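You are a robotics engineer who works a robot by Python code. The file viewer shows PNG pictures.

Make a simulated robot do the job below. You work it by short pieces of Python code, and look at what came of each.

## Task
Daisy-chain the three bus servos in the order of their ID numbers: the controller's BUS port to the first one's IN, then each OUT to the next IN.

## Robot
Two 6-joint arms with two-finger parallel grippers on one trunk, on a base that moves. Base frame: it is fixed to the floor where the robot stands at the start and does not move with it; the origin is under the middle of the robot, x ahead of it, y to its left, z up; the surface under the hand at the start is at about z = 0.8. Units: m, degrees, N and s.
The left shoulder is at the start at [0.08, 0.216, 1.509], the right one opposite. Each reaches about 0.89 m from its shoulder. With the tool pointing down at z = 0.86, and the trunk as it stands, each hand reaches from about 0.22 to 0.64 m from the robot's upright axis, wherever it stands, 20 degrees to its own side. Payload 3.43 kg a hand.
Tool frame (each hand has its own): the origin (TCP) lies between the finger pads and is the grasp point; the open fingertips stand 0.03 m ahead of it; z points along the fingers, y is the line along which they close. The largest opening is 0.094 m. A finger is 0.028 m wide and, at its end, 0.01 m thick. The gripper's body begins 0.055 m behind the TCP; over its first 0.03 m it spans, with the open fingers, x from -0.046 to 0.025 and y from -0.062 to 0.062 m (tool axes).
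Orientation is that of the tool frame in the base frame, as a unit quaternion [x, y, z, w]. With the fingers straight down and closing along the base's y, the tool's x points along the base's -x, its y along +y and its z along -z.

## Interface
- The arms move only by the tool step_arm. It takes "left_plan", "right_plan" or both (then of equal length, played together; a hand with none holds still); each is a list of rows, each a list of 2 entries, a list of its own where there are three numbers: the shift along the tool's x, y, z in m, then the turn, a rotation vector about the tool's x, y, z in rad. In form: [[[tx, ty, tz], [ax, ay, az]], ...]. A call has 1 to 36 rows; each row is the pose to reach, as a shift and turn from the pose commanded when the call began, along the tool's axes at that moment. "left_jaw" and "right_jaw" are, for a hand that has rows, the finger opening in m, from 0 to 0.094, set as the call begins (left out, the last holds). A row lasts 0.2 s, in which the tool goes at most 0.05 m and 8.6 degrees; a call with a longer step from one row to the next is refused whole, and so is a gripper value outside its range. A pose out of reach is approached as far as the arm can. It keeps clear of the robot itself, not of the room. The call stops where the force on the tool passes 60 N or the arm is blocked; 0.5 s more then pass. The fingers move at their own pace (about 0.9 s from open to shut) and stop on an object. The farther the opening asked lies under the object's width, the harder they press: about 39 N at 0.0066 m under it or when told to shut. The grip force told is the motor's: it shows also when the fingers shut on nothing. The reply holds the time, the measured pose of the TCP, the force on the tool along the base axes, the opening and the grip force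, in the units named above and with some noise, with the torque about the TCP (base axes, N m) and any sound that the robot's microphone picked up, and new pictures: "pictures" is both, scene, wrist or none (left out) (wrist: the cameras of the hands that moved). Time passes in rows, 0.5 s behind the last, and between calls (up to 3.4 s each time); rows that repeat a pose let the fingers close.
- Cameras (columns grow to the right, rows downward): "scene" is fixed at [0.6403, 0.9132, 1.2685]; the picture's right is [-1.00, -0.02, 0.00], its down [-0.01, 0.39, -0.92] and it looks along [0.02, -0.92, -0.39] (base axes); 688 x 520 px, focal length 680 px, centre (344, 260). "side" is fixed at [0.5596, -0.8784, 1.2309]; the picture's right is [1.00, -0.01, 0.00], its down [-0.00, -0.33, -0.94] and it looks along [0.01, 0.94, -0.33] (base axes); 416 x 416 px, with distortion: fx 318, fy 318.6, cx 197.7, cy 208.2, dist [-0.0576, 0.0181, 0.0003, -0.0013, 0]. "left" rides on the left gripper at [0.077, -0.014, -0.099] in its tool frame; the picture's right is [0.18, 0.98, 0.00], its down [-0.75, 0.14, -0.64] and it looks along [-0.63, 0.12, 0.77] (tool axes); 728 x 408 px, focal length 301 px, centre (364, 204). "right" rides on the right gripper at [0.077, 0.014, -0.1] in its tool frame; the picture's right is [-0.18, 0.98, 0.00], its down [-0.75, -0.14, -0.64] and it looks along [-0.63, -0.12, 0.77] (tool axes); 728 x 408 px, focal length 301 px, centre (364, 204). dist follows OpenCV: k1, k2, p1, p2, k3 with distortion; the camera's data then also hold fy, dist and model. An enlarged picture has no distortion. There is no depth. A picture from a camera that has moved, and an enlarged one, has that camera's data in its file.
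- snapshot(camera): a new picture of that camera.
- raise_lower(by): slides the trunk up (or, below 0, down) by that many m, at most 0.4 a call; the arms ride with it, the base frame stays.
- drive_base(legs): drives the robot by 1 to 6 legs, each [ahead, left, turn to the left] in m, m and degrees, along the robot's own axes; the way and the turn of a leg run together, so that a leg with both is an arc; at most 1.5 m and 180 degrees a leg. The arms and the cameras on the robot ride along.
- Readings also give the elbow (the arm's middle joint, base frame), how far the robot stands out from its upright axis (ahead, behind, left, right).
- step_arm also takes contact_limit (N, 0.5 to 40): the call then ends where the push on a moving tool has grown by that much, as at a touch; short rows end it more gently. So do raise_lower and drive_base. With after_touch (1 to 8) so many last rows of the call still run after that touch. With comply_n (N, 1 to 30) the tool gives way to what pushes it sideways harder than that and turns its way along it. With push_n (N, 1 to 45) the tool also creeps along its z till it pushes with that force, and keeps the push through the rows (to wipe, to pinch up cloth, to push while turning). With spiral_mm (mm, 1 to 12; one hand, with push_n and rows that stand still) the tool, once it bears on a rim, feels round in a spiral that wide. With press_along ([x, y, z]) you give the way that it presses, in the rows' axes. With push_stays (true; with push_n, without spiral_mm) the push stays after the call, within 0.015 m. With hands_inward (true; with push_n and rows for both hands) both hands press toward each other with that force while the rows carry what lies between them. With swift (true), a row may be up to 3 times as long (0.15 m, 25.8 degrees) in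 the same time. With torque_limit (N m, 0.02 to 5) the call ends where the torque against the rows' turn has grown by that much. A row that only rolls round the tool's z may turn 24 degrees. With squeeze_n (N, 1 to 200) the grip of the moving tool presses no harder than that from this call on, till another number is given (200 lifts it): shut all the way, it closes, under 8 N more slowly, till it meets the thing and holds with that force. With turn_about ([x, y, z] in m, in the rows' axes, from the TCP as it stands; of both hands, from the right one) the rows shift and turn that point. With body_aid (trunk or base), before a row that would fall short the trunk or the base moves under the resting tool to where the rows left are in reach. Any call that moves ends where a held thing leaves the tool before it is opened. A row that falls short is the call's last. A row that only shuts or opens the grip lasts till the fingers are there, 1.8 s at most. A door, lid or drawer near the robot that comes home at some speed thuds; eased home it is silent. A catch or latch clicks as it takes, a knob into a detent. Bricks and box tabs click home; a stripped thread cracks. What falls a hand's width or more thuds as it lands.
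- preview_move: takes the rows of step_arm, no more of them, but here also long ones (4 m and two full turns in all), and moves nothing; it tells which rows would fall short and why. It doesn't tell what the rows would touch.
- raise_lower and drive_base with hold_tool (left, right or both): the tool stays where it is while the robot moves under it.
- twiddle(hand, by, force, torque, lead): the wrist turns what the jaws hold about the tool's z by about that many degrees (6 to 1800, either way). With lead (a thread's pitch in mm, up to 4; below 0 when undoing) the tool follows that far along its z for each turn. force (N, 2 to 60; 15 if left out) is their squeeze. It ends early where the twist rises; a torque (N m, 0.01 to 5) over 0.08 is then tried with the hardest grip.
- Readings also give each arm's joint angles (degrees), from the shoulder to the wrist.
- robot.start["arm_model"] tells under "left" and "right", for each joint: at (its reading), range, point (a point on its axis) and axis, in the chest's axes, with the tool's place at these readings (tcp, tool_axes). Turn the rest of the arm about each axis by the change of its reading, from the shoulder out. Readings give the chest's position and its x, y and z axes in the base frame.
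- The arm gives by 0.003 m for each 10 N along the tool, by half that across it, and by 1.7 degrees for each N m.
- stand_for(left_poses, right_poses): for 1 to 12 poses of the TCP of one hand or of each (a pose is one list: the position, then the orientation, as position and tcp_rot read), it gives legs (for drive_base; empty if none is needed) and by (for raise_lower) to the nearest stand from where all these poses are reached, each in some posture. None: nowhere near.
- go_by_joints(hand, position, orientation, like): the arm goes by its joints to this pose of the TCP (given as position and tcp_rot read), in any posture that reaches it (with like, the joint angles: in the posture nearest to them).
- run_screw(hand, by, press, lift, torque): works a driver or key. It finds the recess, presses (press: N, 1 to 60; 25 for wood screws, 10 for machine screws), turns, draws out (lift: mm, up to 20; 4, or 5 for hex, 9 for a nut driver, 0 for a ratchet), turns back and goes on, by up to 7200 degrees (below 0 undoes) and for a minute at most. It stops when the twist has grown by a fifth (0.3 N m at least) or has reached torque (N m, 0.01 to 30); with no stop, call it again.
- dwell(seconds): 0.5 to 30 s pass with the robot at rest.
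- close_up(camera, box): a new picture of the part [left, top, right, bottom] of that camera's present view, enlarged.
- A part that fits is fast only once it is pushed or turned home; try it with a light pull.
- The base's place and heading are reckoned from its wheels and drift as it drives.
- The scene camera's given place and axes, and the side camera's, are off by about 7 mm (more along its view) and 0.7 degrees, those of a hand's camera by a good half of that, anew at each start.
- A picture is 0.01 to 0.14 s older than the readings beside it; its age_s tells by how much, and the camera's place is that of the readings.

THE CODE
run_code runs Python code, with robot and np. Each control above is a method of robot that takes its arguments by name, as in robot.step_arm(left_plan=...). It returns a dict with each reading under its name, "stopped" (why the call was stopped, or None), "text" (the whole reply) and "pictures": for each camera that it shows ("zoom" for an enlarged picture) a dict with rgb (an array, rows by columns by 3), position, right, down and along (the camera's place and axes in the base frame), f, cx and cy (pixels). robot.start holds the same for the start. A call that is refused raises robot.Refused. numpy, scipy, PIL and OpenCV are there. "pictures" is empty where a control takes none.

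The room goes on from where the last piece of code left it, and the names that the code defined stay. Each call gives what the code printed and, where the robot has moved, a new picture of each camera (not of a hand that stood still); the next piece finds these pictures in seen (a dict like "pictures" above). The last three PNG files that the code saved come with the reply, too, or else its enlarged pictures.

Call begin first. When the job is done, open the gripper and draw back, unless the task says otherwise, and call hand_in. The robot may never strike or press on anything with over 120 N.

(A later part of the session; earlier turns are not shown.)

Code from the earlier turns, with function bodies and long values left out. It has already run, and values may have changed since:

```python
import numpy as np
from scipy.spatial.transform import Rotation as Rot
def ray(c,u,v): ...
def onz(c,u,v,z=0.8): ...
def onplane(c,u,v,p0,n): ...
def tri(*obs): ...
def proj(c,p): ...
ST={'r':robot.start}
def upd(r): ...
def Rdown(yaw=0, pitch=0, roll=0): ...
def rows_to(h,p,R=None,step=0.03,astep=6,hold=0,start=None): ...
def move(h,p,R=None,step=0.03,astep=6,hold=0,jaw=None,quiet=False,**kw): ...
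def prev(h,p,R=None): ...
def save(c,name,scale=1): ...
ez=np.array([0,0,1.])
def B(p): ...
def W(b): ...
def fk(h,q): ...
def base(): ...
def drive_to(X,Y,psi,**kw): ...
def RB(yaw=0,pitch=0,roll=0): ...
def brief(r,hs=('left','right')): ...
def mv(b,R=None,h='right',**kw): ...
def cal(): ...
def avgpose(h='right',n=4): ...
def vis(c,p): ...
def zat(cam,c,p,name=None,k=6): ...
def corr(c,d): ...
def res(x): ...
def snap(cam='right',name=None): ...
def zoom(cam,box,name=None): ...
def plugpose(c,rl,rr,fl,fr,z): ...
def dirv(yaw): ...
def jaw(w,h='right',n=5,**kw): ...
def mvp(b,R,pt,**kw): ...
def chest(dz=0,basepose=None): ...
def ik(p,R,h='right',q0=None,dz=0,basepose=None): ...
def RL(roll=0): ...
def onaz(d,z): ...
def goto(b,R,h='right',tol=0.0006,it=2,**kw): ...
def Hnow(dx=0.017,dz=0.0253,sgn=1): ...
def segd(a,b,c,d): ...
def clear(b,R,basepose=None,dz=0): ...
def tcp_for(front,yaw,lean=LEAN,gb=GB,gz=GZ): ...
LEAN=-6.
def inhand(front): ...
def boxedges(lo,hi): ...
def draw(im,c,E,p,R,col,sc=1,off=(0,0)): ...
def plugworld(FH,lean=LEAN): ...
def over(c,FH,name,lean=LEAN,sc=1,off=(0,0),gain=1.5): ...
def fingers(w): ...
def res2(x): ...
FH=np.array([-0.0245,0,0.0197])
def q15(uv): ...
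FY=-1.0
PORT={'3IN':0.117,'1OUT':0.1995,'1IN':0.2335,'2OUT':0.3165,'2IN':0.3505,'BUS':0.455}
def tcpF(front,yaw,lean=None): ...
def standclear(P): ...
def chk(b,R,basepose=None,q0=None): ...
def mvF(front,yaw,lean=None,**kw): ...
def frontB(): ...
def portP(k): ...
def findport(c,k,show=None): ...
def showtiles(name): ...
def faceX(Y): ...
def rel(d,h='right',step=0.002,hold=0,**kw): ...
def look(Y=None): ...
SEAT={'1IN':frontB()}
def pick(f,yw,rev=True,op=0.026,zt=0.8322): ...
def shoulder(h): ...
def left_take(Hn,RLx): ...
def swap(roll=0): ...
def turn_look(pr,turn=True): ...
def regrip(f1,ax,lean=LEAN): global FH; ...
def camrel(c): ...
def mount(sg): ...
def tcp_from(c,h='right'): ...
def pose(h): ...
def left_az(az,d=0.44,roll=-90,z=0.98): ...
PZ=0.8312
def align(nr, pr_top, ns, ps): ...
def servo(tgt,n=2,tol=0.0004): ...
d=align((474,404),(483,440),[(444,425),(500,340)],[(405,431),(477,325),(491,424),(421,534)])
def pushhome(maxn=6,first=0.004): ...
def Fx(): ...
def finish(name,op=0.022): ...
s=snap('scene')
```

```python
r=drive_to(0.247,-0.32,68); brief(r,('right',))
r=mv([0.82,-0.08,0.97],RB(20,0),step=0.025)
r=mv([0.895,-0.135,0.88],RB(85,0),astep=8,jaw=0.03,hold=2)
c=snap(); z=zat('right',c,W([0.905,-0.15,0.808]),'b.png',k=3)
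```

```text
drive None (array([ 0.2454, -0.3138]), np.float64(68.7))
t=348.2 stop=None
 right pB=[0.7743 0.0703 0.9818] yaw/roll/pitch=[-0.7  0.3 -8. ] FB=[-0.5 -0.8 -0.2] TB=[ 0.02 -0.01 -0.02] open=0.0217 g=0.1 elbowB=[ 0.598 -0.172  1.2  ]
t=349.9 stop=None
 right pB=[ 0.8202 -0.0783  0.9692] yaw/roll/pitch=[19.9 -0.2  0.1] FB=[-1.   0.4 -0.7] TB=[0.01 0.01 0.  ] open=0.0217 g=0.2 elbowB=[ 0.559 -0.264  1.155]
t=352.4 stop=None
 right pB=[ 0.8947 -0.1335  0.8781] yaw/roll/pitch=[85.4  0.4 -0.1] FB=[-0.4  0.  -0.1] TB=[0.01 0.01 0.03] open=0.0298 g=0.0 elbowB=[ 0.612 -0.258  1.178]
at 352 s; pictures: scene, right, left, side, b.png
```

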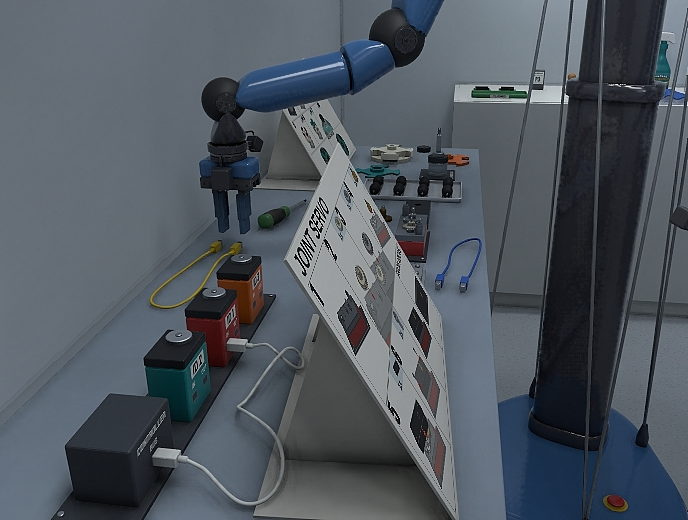

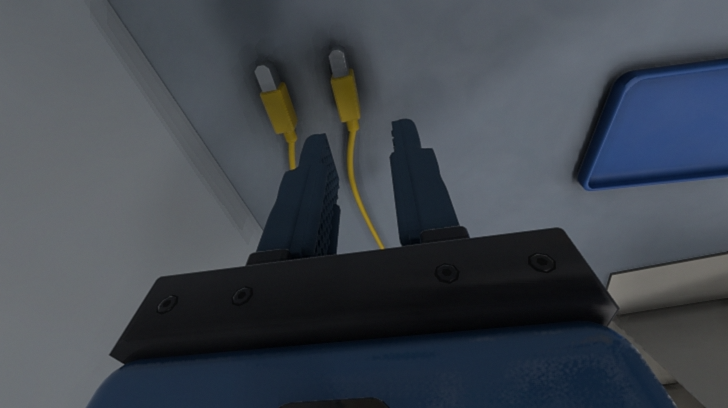

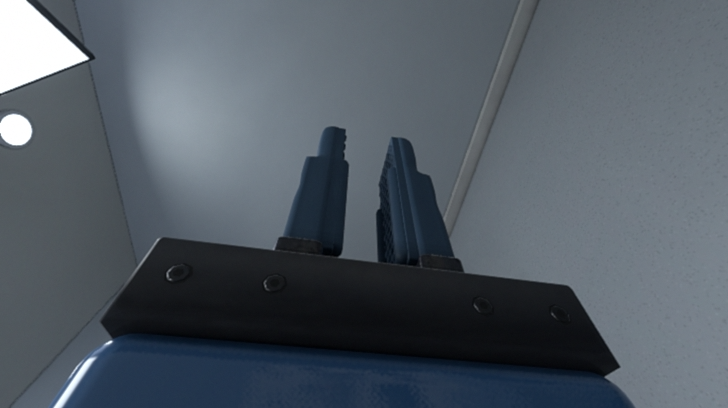

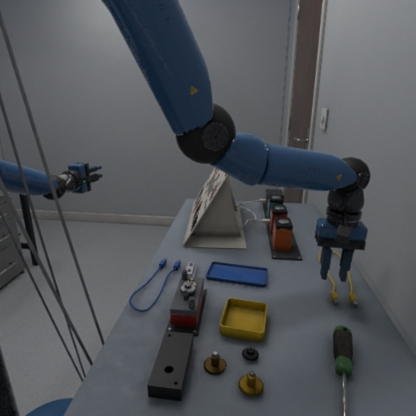

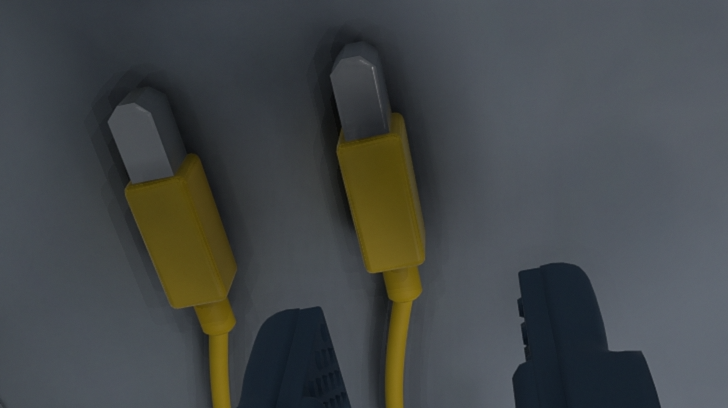

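```python
f,yw=plugpose(z,(367,273),(417,266),(336,146),(398,135),0.8142)
def goto(b,R,h='right',**kw):
    r=mv(b,R,h=h,hold=2,**kw); return r
zt=pick(f,yw,op=0.024); dzp=zt-0.807
c=snap(); zat('right',c,pose('right')[0],'a.png',k=3)
r=mv([0.82,-0.20,0.95],RB(70),step=0.015)
shL=shoulder('left')*[1,1,0]; HY=189.5; Hp=onaz(0.545,0.98); print(Hp)
r=left_az(HY-180,d=0.45,roll=0)
r=mv([0.72,-0.13,0.99],RB(35),step=0.015)
r=goto(Hp-dirv(HY)*0.017+[0,0,dzp],RB(HY-180),step=0.015,astep=5)
Hn=Hnow(0.017,dzp)
r=left_take(Hn,RL(0))
c=snap(); zat('right',c,W(Hn),'b.png',k=3)
s=snap('side'); zat('side',s,W(Hn),'c.png',k=6)
```

```text
front [ 0.9    -0.1624  0.8142] len 0.0242 w 0.0097 0.0111 yaw -97.0
t=353.3 stop=None
 right pB=[ 0.9004 -0.1438  0.8503] yaw/roll/pitch=[82.9  0.1 -0.1] FB=[0.1 0.2 0.2] TB=[ 0.    0.04 -0.01] open=0.0237 g=0.1 elbowB=[ 0.628 -0.259  1.179]
t=355.2 stop=None
 right pB=[ 0.9016 -0.1457  0.8334] yaw/roll/pitch=[82.9  0.  -0. ] FB=[-0.3  0.5 -0.3] TB=[ 0.02 -0.02 -0.01] open=0.0237 g=0.0 elbowB=[ 0.635 -0.254  1.187]
t=356.9 stop=None
 right pB=[ 0.9018 -0.1454  0.8336] yaw/roll/pitch=[82.9  0.1 -0.1] FB=[-0.9 -0.6  1.1] TB=[-0.06  0.01  0.  ] open=0.0107 g=27.3 elbowB=[ 0.635 -0.254  1.187]
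t=357.8 stop=None
 right pB=[ 0.9012 -0.1472  0.871 ] yaw/roll/pitch=[82.9 -0.1 -0.1] FB=[0.3 0.6 0.5] TB=[ 0.04 -0.05  0.01] open=0.0107 g=27.1 elbowB=[ 0.619 -0.26   1.174]
t=360.0 stop=None
 right pB=[ 0.8181 -0.1986  0.9493] yaw/roll/pitch=[69.7 -0.2  0.4] FB=[-0.2 -0.5 -0.6] TB=[ 0.01  0.   -0.01] open=0.0107 g=27.0 elbowB=[ 0.515 -0.306  1.145]
[ 0.6125 -0.0719  0.98  ]
t=367.3 stop=None
 left pB=[ 0.5201 -0.0878  0.9811] yaw/roll/pitch=[ 9.2 -0.1 90. ] FB=[ 0.9 -1.1 -1. ] TB=[-0.04  0.   -0.03] open=0.0197 g=0.1 elbowB=[ 0.046 -0.167  1.146]
t=369.4 stop=None
 right pB=[ 0.7188 -0.1296  0.9912] yaw/roll/pitch=[35.   0.  -0.1] FB=[0.1 0.2 0. ] TB=[-0.04  0.    0.02] open=0.0107 g=26.4 elbowB=[ 0.471 -0.325  1.141]
t=371.8 stop=None
 right pB=[ 0.6285 -0.07    1.0076] yaw/roll/pitch=[ 9.4 -0.   0.3] FB=[-0.1 -0.1 -0.5] TB=[-0.03 -0.    0.01] open=0.0107 g=26.9 elbowB=[ 0.467 -0.341  1.143]
t=372.8 stop=None
 left pB=[ 0.5573 -0.0832  0.9842] yaw/roll/pitch=[ 9.8 -0.2 90.2] FB=[ 0.1 -0.2 -1.5] TB=[ 0.02  0.01 -0.03] open=0.0197 g=0.0 elbowB=[ 0.082 -0.16   1.142]
t=375.1 stop=None
 left pB=[ 0.5824 -0.0763  0.9828] yaw/roll/pitch=[ 9.5  0.2 90.1] FB=[-0.3 -0.2 -0.3] TB=[-0.02  0.03 -0.05] open=0.0197 g=0.1 elbowB=[ 0.109 -0.156  1.141]
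at 375 s; pictures: scene, right, left, side, a.png, b.png, c.png
```

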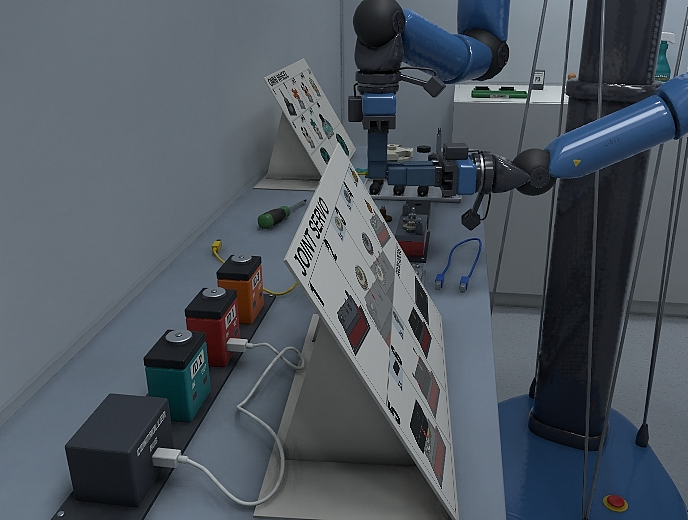

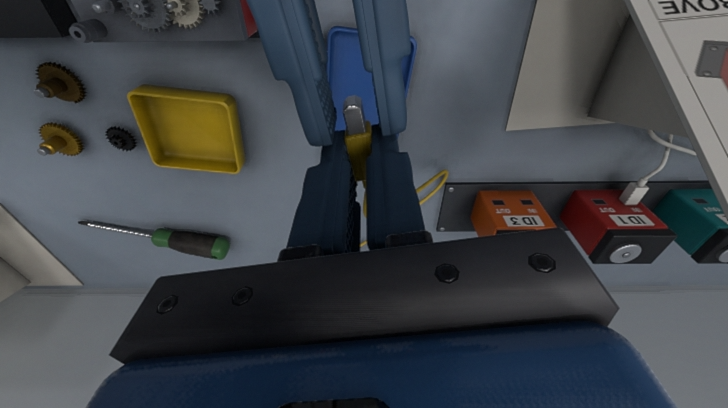

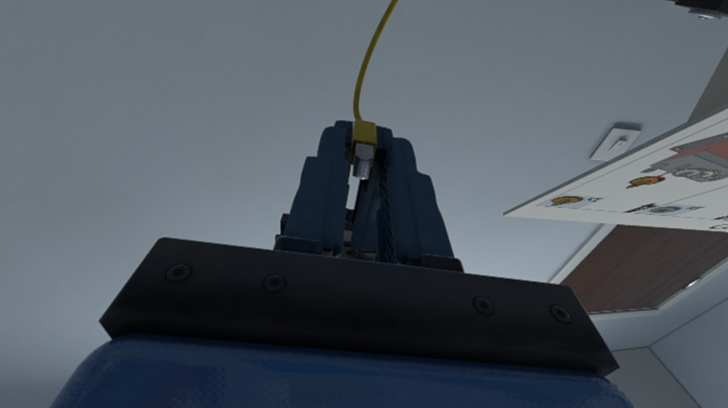

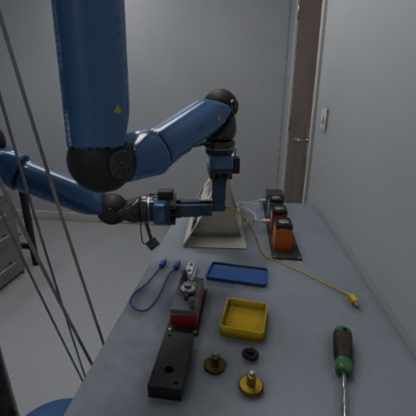

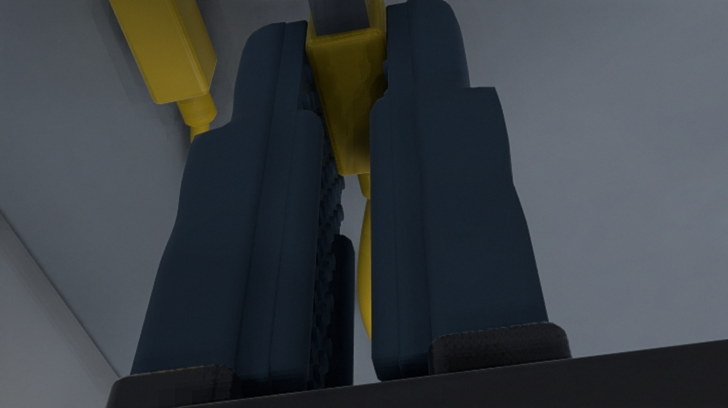

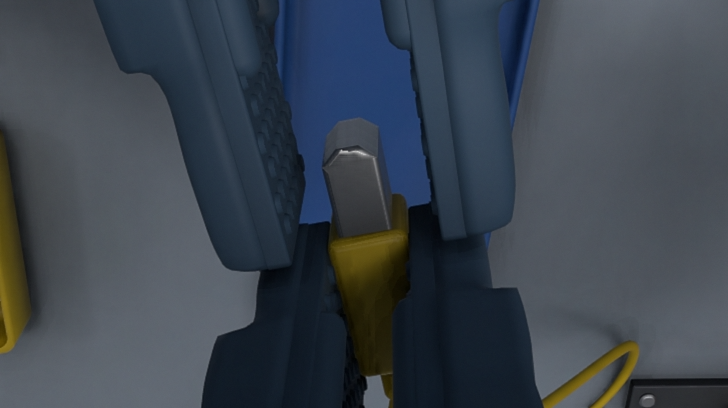

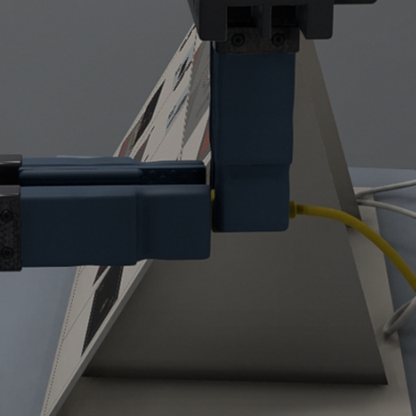

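```python
r=rel(dirv(HY)*0.0015,h='left',hold=1)
def swap(roll=0):
    r=jaw(0.0,'left',squeeze_n=30); brief(r,('right',))
    assert 0.005<r['left_opening']<0.009
    r=jaw(0.03,'right',n=3)
    pr,Rr=pose('right'); pr=B(pr)+[0,0,0.028]
    r=mv(pr,Rr)
    if roll:
        pl,Rl=pose('left'); r=move('left',pl,Rl*Rot.from_euler('z',roll,degrees=True),astep=8,hold=1)
    return pr
pr=swap(-90); z,ax=turn_look(pr)
```

```text
t=375.7 stop=None
 left pB=[ 0.5806 -0.0765  0.9814] yaw/roll/pitch=[ 9.4  0.2 90.2] FB=[-0.4 -0.3 -0.4] TB=[ 0.02 -0.01  0.01] open=0.0197 g=0.0 elbowB=[ 0.105 -0.155  1.142]
   front [ 0.6509 -0.0651  0.9865]
t=377.7 stop=None
 left pB=[ 0.5809 -0.0768  0.9811] yaw/roll/pitch=[ 9.3  0.2 90. ] FB=[-0.5 -2.1 -0.4] TB=[-0.02  0.02  0.01] open=0.0070 g=30.1 elbowB=[ 0.105 -0.155  1.142]
t=377.7 stop=None
 right pB=[ 0.6277 -0.0685  1.0071] yaw/roll/pitch=[9.6 0.1 0.1] FB=[ 0.2  0.6 -1.1] TB=[ 0.06 -0.02 -0.05] open=0.0107 g=26.8 elbowB=[ 0.467 -0.341  1.143]
t=378.9 stop=None
 right pB=[ 0.6277 -0.0684  1.0068] yaw/roll/pitch=[9.6 0.1 0.1] FB=[-1. -0.  0.] TB=[-0.03  0.03 -0.03] open=0.0299 g=0.1 elbowB=[ 0.467 -0.341  1.143]
t=379.6 stop=None
 right pB=[ 0.6282 -0.0693  1.0348] yaw/roll/pitch=[9.6 0.1 0.1] FB=[ 0.1  0.5 -0.5] TB=[-0.03  0.03  0.03] open=0.0299 g=0.0 elbowB=[ 0.47  -0.331  1.142]
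t=382.5 stop=None
 left pB=[ 0.5823 -0.0756  0.9801] yaw/roll/pitch=[  8.7 -89.9  90.4] FB=[0.3 0.  0.7] TB=[-0.03 -0.    0.01] open=0.0070 g=30.3 elbowB=[ 0.105 -0.155  1.142]
t=385.2 stop=None
 right pB=[ 0.6282 -0.0673  1.0353] yaw/roll/pitch=[99.8 -0.1 -0.1] FB=[-0.6 -0.1 -0.1] TB=[-0.01  0.03 -0.01] open=0.0299 g=0.2 elbowB=[ 0.471 -0.328  1.143]
t=388.1 stop=None
 right pB=[ 0.6329 -0.0679  1.0348] yaw/roll/pitch=[-170.4   -0.2   -0. ] FB=[-0.1  0.2 -0.6] TB=[ 0.03  0.01 -0.05] open=0.0299 g=0.0 elbowB=[ 0.473 -0.328  1.143]
left axis point [ 0.6123 -0.0715  0.9802]
at 388 s; pictures: scene, right, left, side, a.png
```

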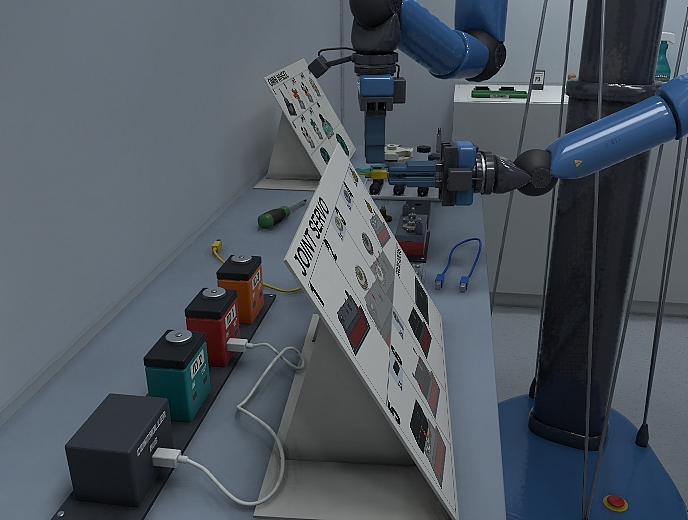

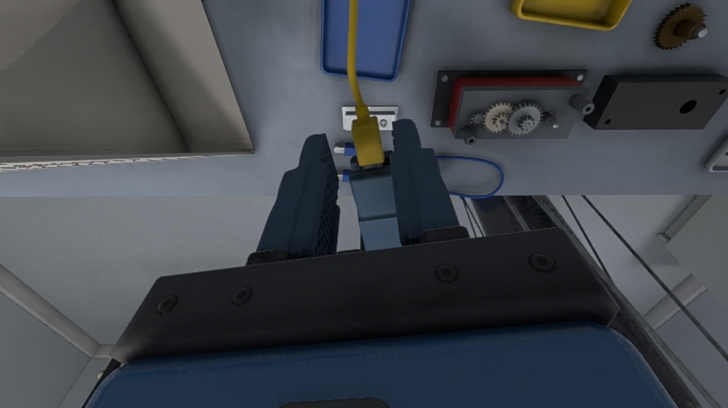

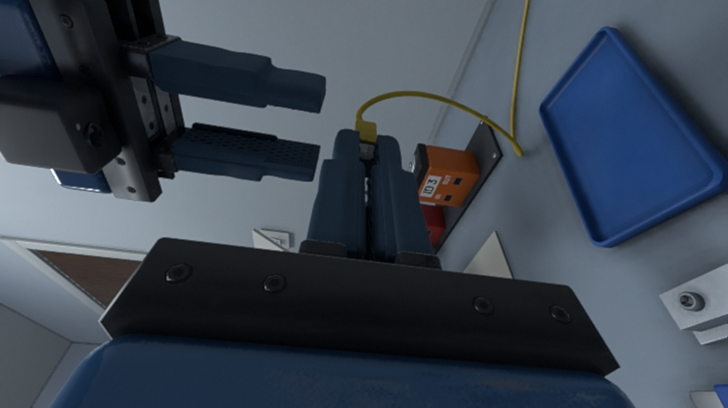

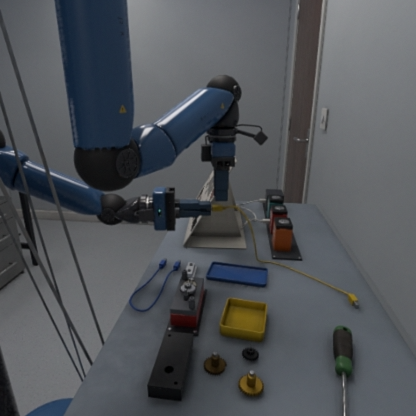

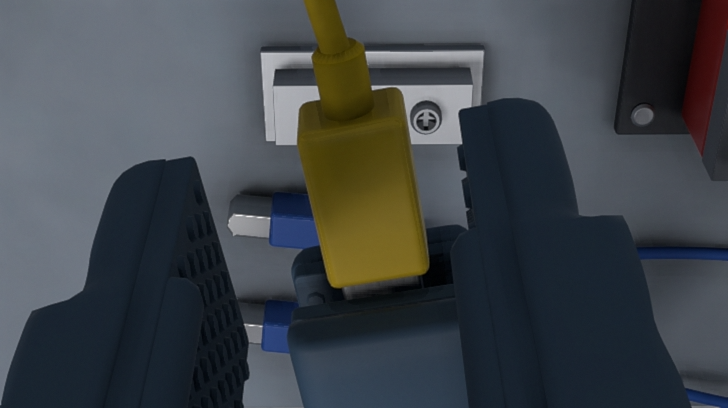

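```python
f1,y1=plugpose(z,(298,137),(407,118),(330,290),(429,274),ax[2]+0.0055)
def regrip1(f1,ax,lean=LEAN):
    global FH
    front=np.array([f1[0],f1[1],ax[2]])
    T,R=tcp_for(front,HY,lean,0.0225,0.0235)
    r=goto(T+[0,0,0.018],R,jaw=0.026)
    r=mv(T,R,step=0.003,contact_limit=3,hold=1)
    FH=np.array([-0.0248,0,0.021])
    zr2=zoom('right',[290,130,432,230]); over(zr2,FH,'a.png',sc=1.8,gain=1.5)
    cl=snap('left'); zl=zat('left',cl,plugworld(FH)[0],k=4); over(zl,FH,'b.png',sc=1.5)
    s=snap('side'); zs=zat('side',s,plugworld(FH)[0],k=6); over(zs,FH,'c.png',sc=2)
regrip1(f1,ax)
```

```text
front [ 0.6145 -0.0716  0.9857] len 0.0245 w 0.0147 0.0146 yaw -171.9
t=389.5 stop=None
 right pB=[ 0.6324 -0.0678  1.0213] yaw/roll/pitch=[-170.8    0.2   -5.7] FB=[-1.2 -0.7 -0.8] TB=[0.02 0.   0.  ] open=0.0256 g=0.1 elbowB=[ 0.466 -0.341  1.143]
t=391.4 stop=None
 right pB=[ 0.6329 -0.0677  1.0032] yaw/roll/pitch=[-170.2    0.2   -6.2] FB=[-0.4 -0.2 -0.4] TB=[-0.01 -0.    0.02] open=0.0256 g=0.0 elbowB=[ 0.46  -0.35   1.144]
at 391 s; pictures: scene, right, side, a.png, b.png, c.png
```

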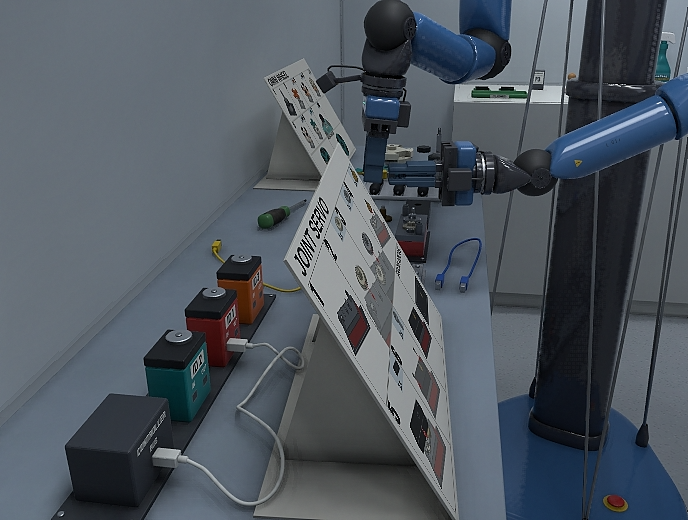

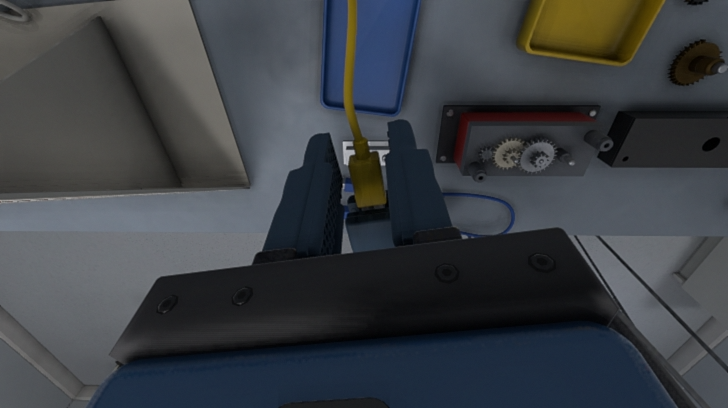

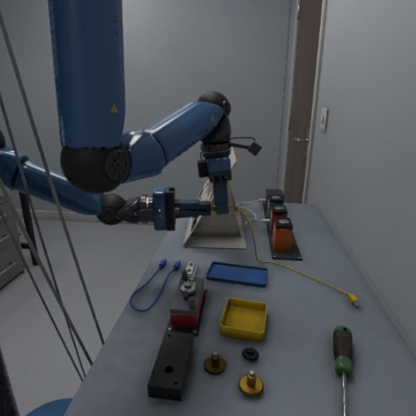

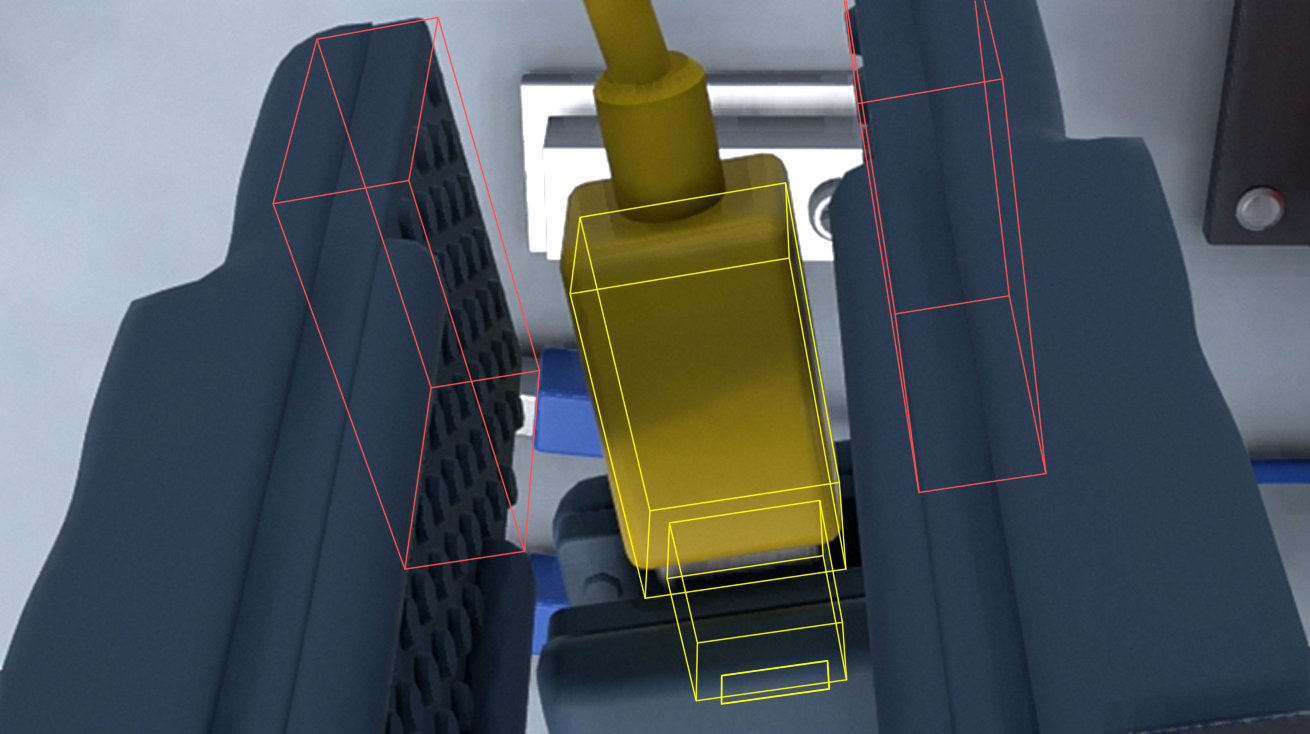

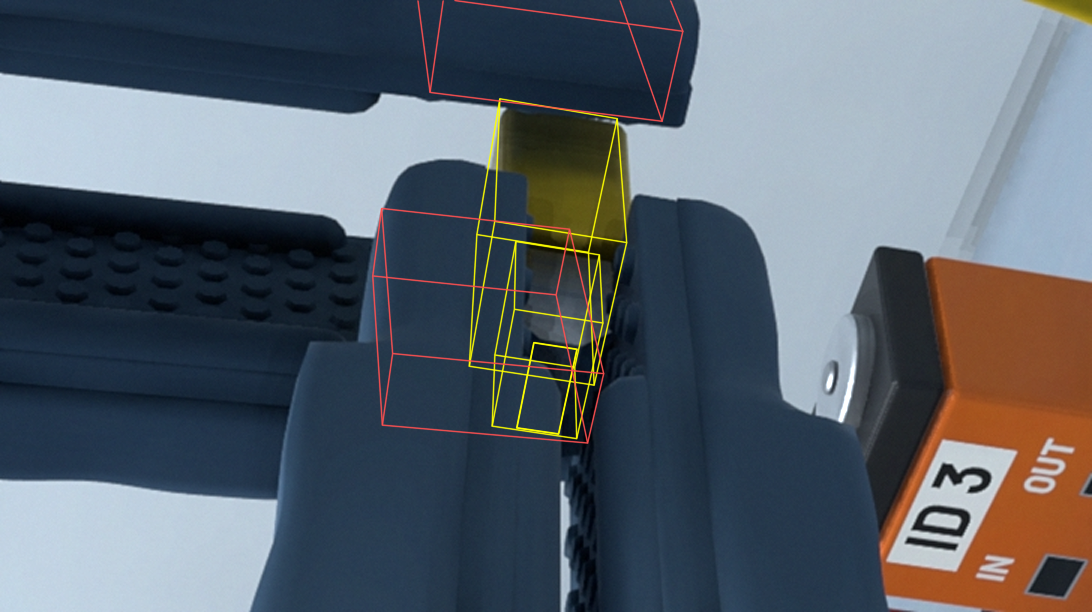

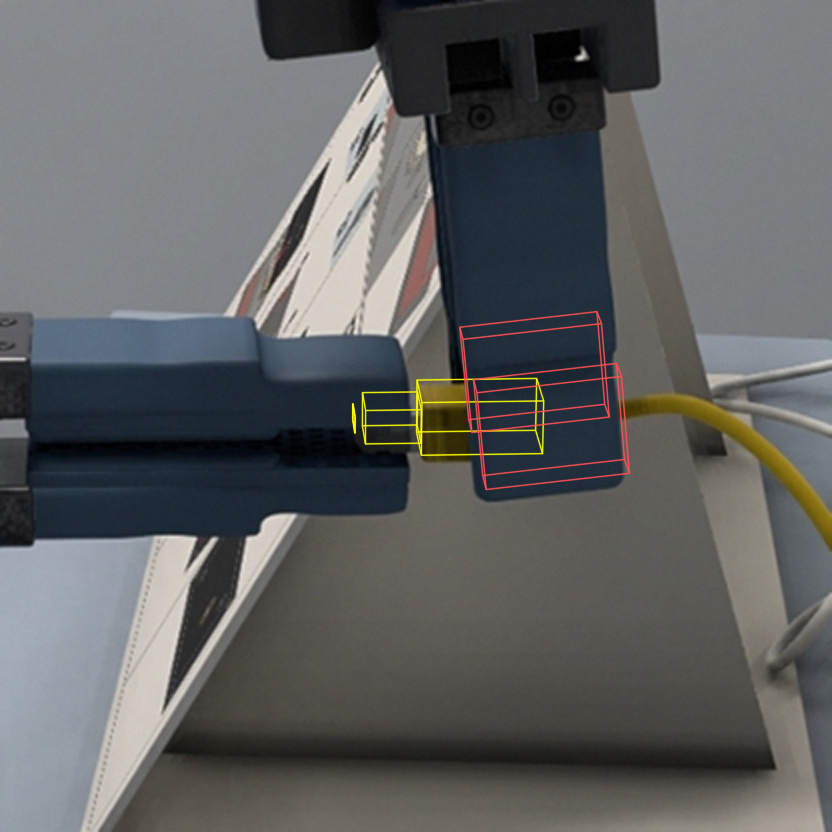

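```python
r=rel(-dirv(HY)*0.002,hold=2)
def regrip2():
    r=jaw(0.0,'right',squeeze_n=200); brief(r,('left',)); assert 0.012<r['right_opening']<0.0155
    r=jaw(0.02,'left',n=3)
    pl,Rl=pose('left')
    r=mv(B(pl)+dirv(HY)*0.06,Rl,h='left',step=0.015,hold=1)
    zr2=zoom('right',[290,150,432,230]); over(zr2,FH,'a.png',sc=1.5,gain=1.5)
regrip2()
r=left_az(78)
r=mvF([0.69,-0.05,0.965],130,step=0.015,astep=5)
r=mvF([0.76,-0.01,0.955],70,step=0.015,astep=5)
r=mvF([0.81,0.05,0.955],FY,step=0.015,astep=5)
r=drive_to(0.252,-0.197,68,contact_limit=3); print(frontB())
```

```text
t=392.4 stop=None
 right pB=[ 0.636  -0.0664  1.0026] yaw/roll/pitch=[-170.4    0.2   -6.2] FB=[ 0.7 -0.6  0. ] TB=[-0.02  0.01 -0.05] open=0.0256 g=0.2 elbowB=[ 0.464 -0.345  1.144]
   front [ 0.6152 -0.0714  0.9792]
t=394.0 stop=None
 right pB=[ 0.6362 -0.0667  1.0023] yaw/roll/pitch=[-170.3    0.3   -6.2] FB=[ 0.3 -1.9  0.9] TB=[-0.03 -0.    0.02] open=0.0139 g=39.2 elbowB=[ 0.464 -0.345  1.144]
t=394.0 stop=None
 left pB=[ 0.582  -0.0752  0.9801] yaw/roll/pitch=[-24.9 -89.6 124.2] FB=[-0.6  2.2 -0.3] TB=[0.02 0.02 0.07] open=0.0070 g=29.9 elbowB=[ 0.105 -0.155  1.142]
t=395.2 stop=None
 left pB=[ 0.5824 -0.076   0.9798] yaw/roll/pitch=[-24.9 -89.6 124.2] FB=[ 0.1 -1.   0.2] TB=[-0.01 -0.02  0.  ] open=0.0202 g=0.0 elbowB=[ 0.105 -0.155  1.142]
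t=396.6 stop=None
 left pB=[ 0.5212 -0.0863  0.9814] yaw/roll/pitch=[-24.9 -89.6 124.2] FB=[ 0.3 -0.6 -0.5] TB=[-0.01  0.02  0.02] open=0.0202 g=0.0 elbowB=[ 0.047 -0.168  1.145]
t=402.5 stop=None
 left pB=[0.167  0.2661 0.9809] yaw/roll/pitch=[-167.9  -89.7  -24.3] FB=[ 0.3 -1.1  0. ] TB=[ 0.02  0.01 -0.01] open=0.0202 g=0.1 elbowB=[ 0.068 -0.205  1.143]
t=405.4 stop=None
 right pB=[ 0.7019 -0.0684  0.9911] yaw/roll/pitch=[130.   -0.1  -5.8] FB=[-0.2  0.5  0.1] TB=[ 0.03 -0.04  0.01] open=0.0139 g=38.5 elbowB=[ 0.496 -0.301  1.143]
t=408.5 stop=None
 right pB=[ 0.7511 -0.0308  0.9766] yaw/roll/pitch=[69.9 -0.  -5.8] FB=[ 0.  -0.8  0.2] TB=[-0.03  0.01 -0.01] open=0.0139 g=39.1 elbowB=[ 0.545 -0.249  1.157]
t=412.0 stop=None
 right pB=[0.7864 0.0521 0.9783] yaw/roll/pitch=[-0.9 -0.1 -6.1] FB=[-0.6  0.   0.1] TB=[-0.    0.01  0.  ] open=0.0139 g=38.9 elbowB=[ 0.597 -0.187  1.189]
drive None (array([ 0.2512, -0.1993]), np.float64(68.5))
[0.8157 0.1673 0.955 ]
at 415 s; pictures: scene, right, left, side, a.png
```

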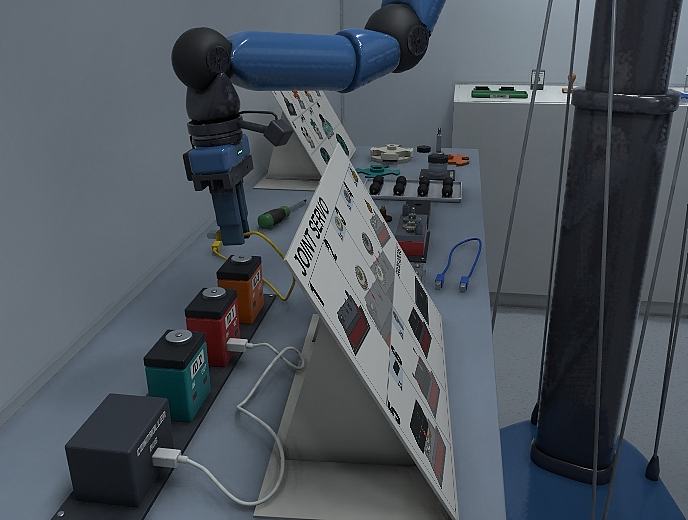

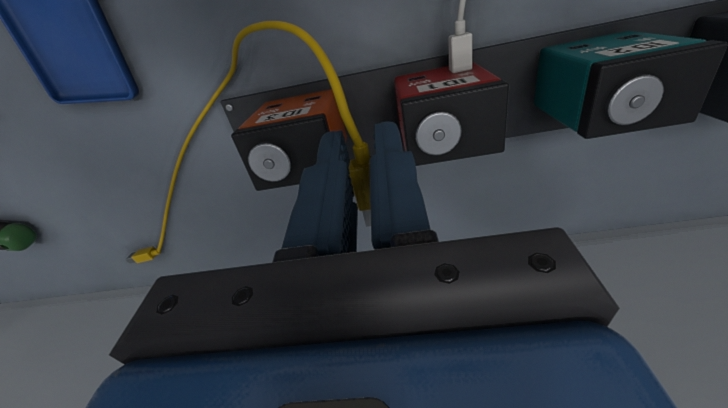

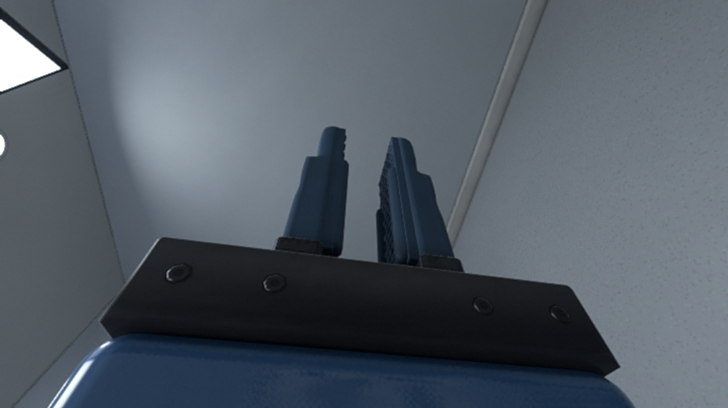

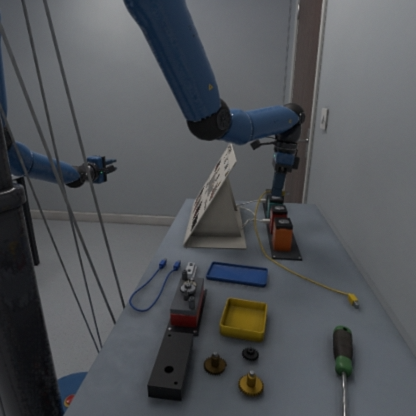

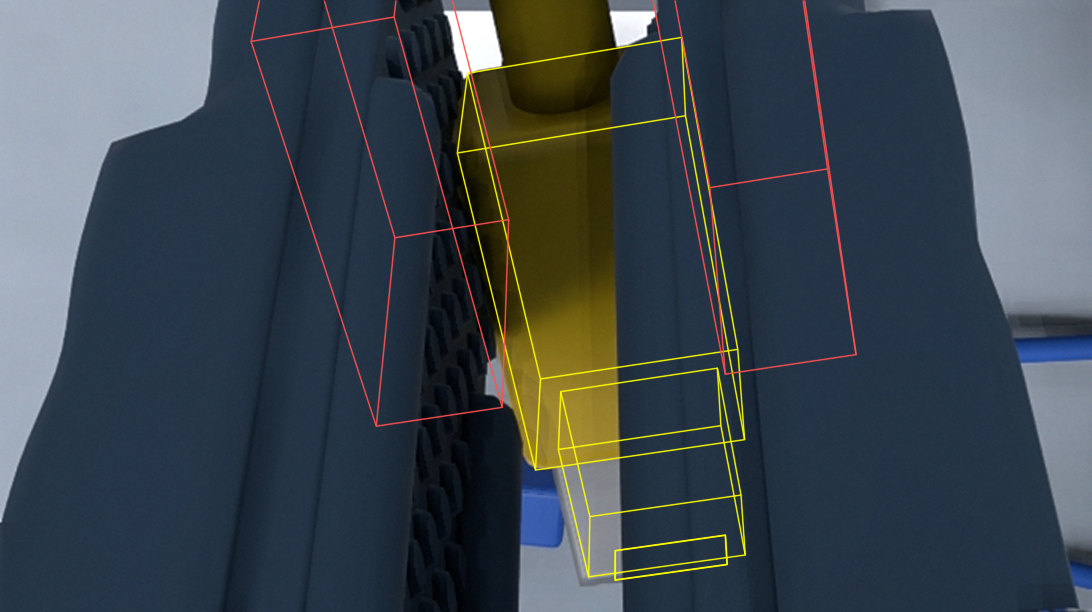

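```python
PORT.update({'3OUT':0.0865,'3IN':0.1205,'1OUT':0.2032,'1IN':0.2372,'2OUT':0.321,'2IN':0.355})
def faceX(Y): return 0.785+0.018*(Y-0.117)
c=snap(); TILES=[]
for k in ('3IN','1OUT','2OUT'):
    o=findport(c,k)
    if o: print('   ->',B(onz(*o,PZ)))
    if k=='1OUT': tp=B(onz(*o,PZ))
print('screw',B(onz(c,229,107,0.8078)))
def plan(Xf,Yp):
    for fr,ln in [([Xf-0.019,Yp,0.925],-15),([Xf-0.018,Yp,0.885],-15),([Xf-0.018,Yp,0.858],-15),([Xf-0.018,Yp,0.843],-9),([Xf-0.0165,Yp,PZ],-6),([Xf+0.006,Yp,PZ],-6)]:
        print('  ',np.round(fr,3),ln,chk(*tcpF(fr,FY,ln)))
plan(*tp[:2])
```

```text
3IN area ratio 1.13 on plane [0.7851 0.1231 0.8355]
   -> [0.7861 0.122  0.8312]
1OUT area ratio 1.12 on plane [0.7866 0.2076 0.8344]
   -> [0.7874 0.2079 0.8312]
2OUT area ratio 1.06 on plane [0.7888 0.3269 0.8327]
   -> [0.7891 0.3278 0.8312]
screw [0.7832 0.0381 0.8078]
   [0.768 0.208 0.925] -15 q3=57 err=0.0000 fore=0.056 elbow=0.144 cam=0.017
   [0.769 0.208 0.885] -15 q3=45 err=0.0000 fore=0.046 elbow=0.143 cam=0.021
   [0.769 0.208 0.858] -15 q3=33 err=0.0000 fore=0.045 elbow=0.145 cam=0.034
   [0.769 0.208 0.843] -9 q3=35 err=0.0000 fore=0.025 elbow=0.142 cam=0.032
   [0.771 0.208 0.831] -6 q3=32 err=0.0000 fore=0.016 elbow=0.142 cam=0.035
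   [0.793 0.208 0.831] -6 q3=15 err=0.0000 fore=0.045 elbow=0.159 cam=0.054
at 415 s; pictures: 643_zoom.png, 644_zoom.png, 645_zoom.png
```

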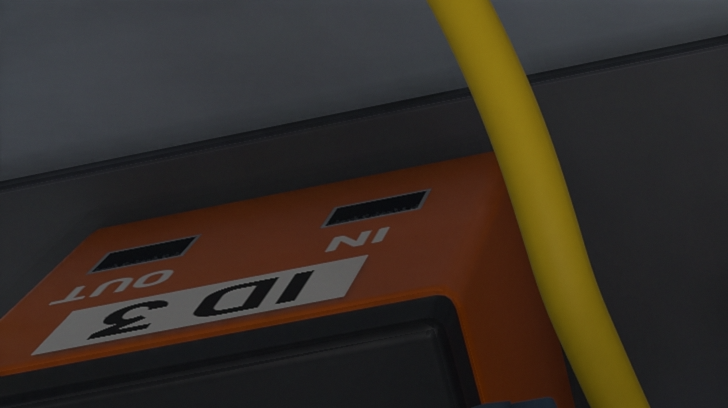

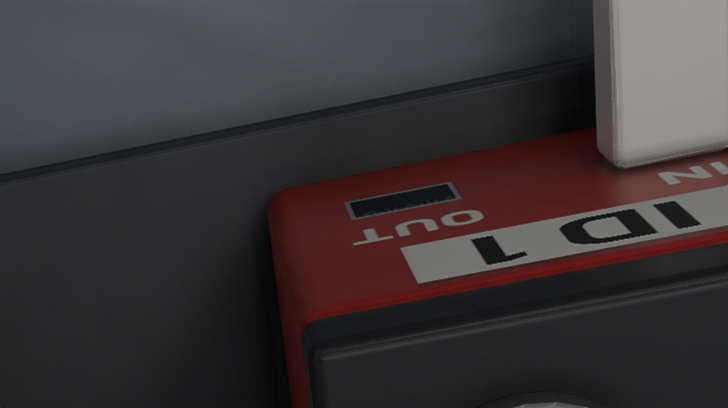

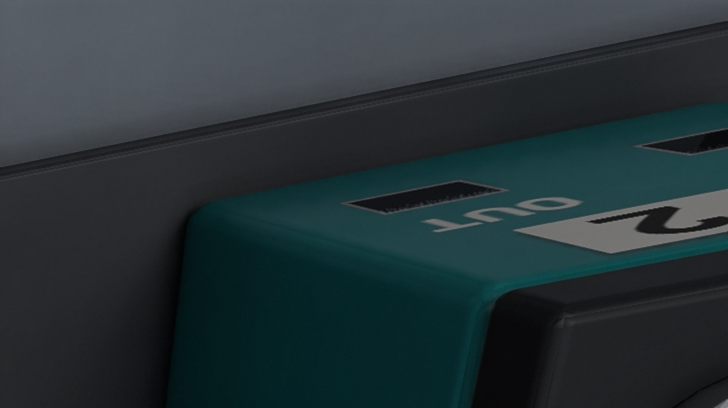

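```python
def descend(Xf,Yp):
    r=mvF([Xf+0.008,Yp,0.955],FY,-8,step=0.012,astep=3)
    for fr,ln,st in [([Xf-0.019,Yp,0.925],-15,0.01),([Xf-0.019,Yp,0.885],-15,0.006),([Xf-0.019,Yp,0.858],-14,0.005),([Xf-0.018,Yp,0.843],-9,0.004),([Xf-0.0165,Yp,PZ],-6.1,0.004)]:
        r=mvF(fr,FY,ln,step=st,astep=3,contact_limit=3,hold=1)
        if r['stopped']: break
    print(frontB()); return r
r=descend(*tp[:2])
zr,zs=look()
s=snap('scene'); zat('scene',s,W([0.66,0.15,1.08]),'c.png',k=3)
```

```text
t=415.9 stop=None
 right pB=[0.7714 0.2046 0.9786] yaw/roll/pitch=[-0.8  0.  -8.1] FB=[-0.2 -1.3 -0.1] TB=[-0.    0.02 -0.06] open=0.0139 g=38.5 elbowB=[ 0.605 -0.049  1.203]
t=418.3 stop=None
 right pB=[0.7496 0.2092 0.9521] yaw/roll/pitch=[ -1.1   0.4 -14.8] FB=[ 0.4 -0.  -0.3] TB=[ 0.02  0.   -0.02] open=0.0139 g=38.6 elbowB=[ 0.607 -0.04   1.207]
t=420.5 stop=None
 right pB=[0.7488 0.2074 0.9105] yaw/roll/pitch=[ -1.2  -0.2 -14.7] FB=[ 0.4  0.5 -0.1] TB=[-0.01  0.02  0.01] open=0.0139 g=39.5 elbowB=[ 0.617 -0.032  1.216]
t=422.5 stop=None
 right pB=[0.7488 0.2072 0.8848] yaw/roll/pitch=[ -0.8   0.4 -13.9] FB=[ 0.2 -0.4  0.4] TB=[-0.    0.02  0.01] open=0.0139 g=38.7 elbowB=[ 0.626 -0.023  1.225]
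t=424.0 stop=None
 right pB=[0.749  0.2085 0.8679] yaw/roll/pitch=[-0.8 -0.3 -9.3] FB=[ 0.4 -0.5 -0.6] TB=[-0.02 -0.01  0.01] open=0.0139 g=38.9 elbowB=[ 0.619 -0.015  1.226]
t=425.2 stop=None
 right pB=[0.7476 0.2085 0.8531] yaw/roll/pitch=[-0.9 -0.  -6.1] FB=[-1.2 -0.2  0.3] TB=[-0.03 -0.03  0.  ] open=0.0139 g=39.1 elbowB=[ 0.614 -0.017  1.226]
[0.7704 0.2088 0.8315]
at 425 s; pictures: scene, right, side, a.png, b.png, c.png
```

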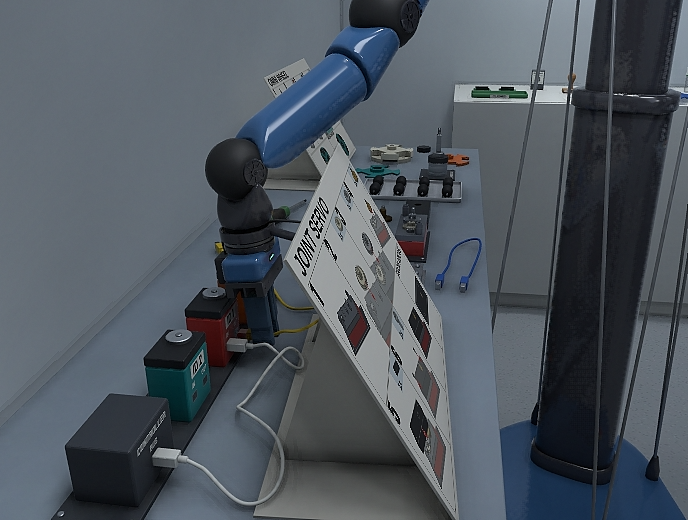

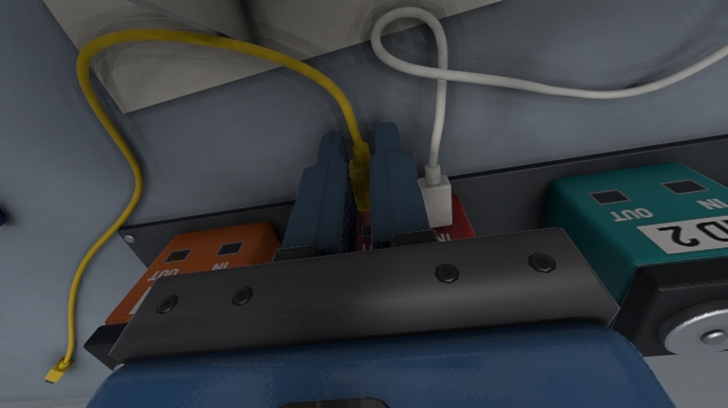

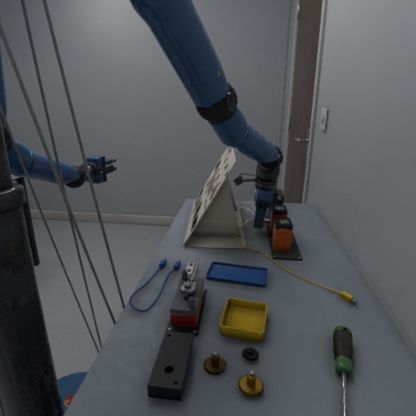

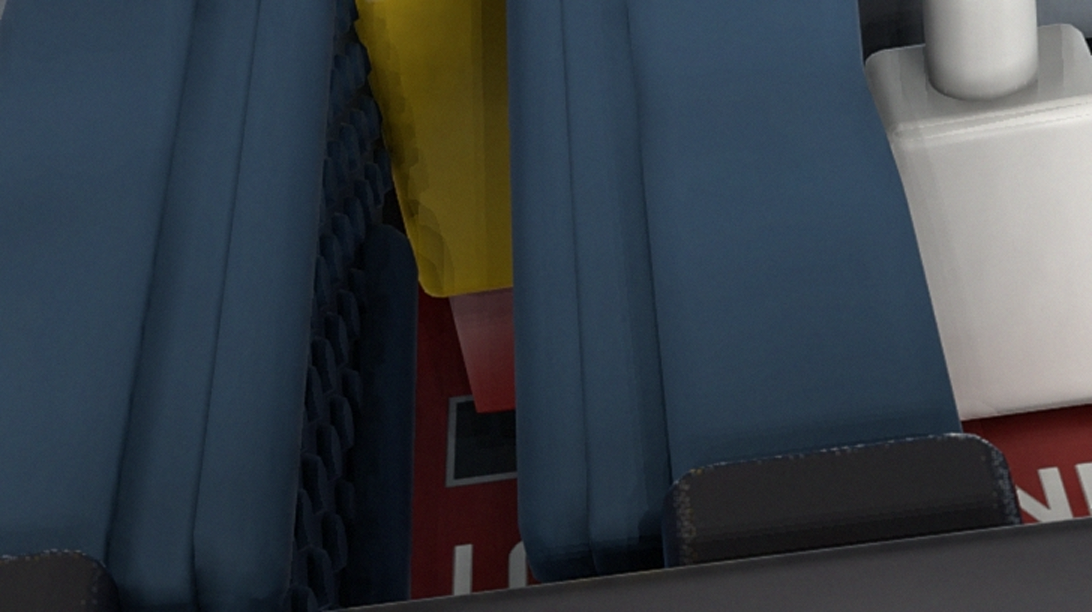

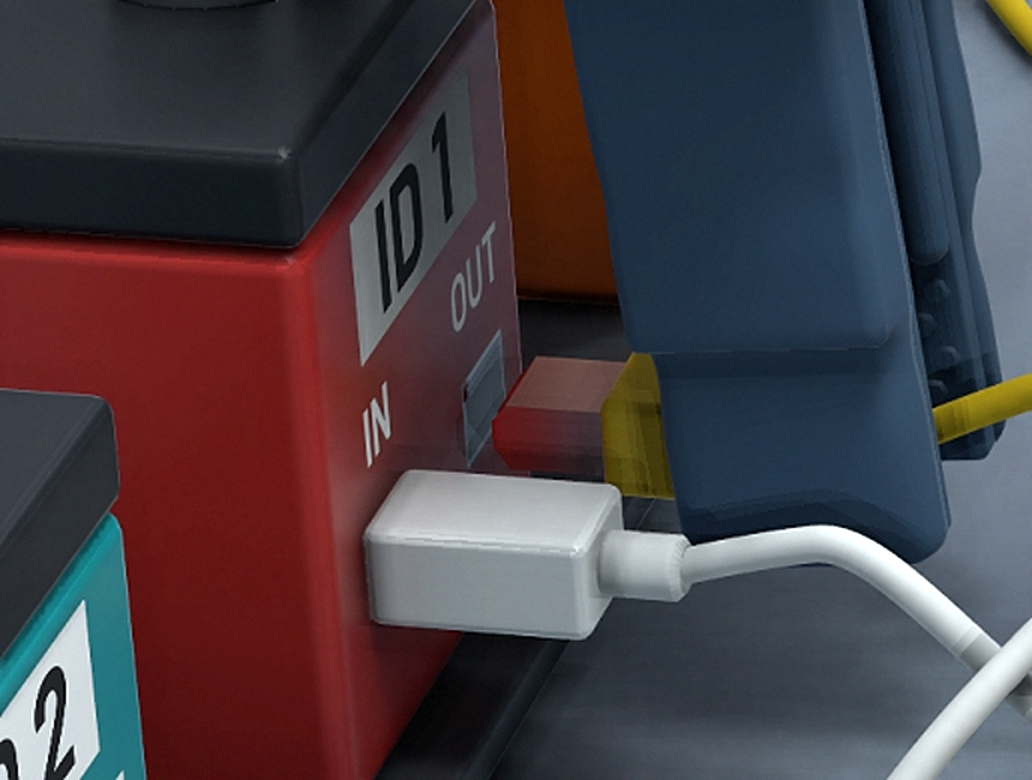

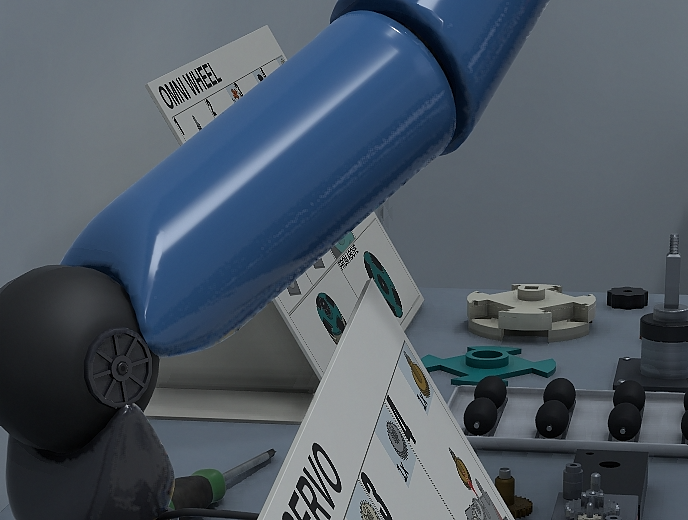

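```python
d=align((477,412),(446,487),[(505,407),(537,356)],[(462,384),(501,329),(506,412),(467,468)])
def start_in(d):
    r=rel(dirv(FY+90)*d[1]+ez*d[2]+dirv(FY)*max(d[0]-0.0035,0),hold=2,step=0.001)
    r=rel(dirv(FY)*(min(d[0],0.0035)+0.004),step=0.001,contact_limit=8,hold=2)
start_in(d)
zr,zs=look()
```

```text
offset mm (along,left,up) [ 5.15 -1.85 -0.08] resid px [-0.  -0.2 -0.2 -0.2]
t=426.3 stop=None
 right pB=[0.7484 0.2075 0.853 ] yaw/roll/pitch=[-0.9  0.1 -6.1] FB=[ 0.2  0.1 -0.4] TB=[0.03 0.02 0.02] open=0.0139 g=39.3 elbowB=[ 0.615 -0.021  1.225]
   front [0.7717 0.2072 0.8316]
t=428.6 stop=None
 right pB=[0.7538 0.2059 0.8545] yaw/roll/pitch=[-0.6  0.2 -6. ] FB=[-4.4  2.3  0.9] TB=[0.   0.04 0.07] open=0.0139 g=39.0 elbowB=[ 0.62  -0.014  1.224]
   front [0.7772 0.2071 0.8305]
at 429 s; pictures: scene, right, side, a.png, b.png
```

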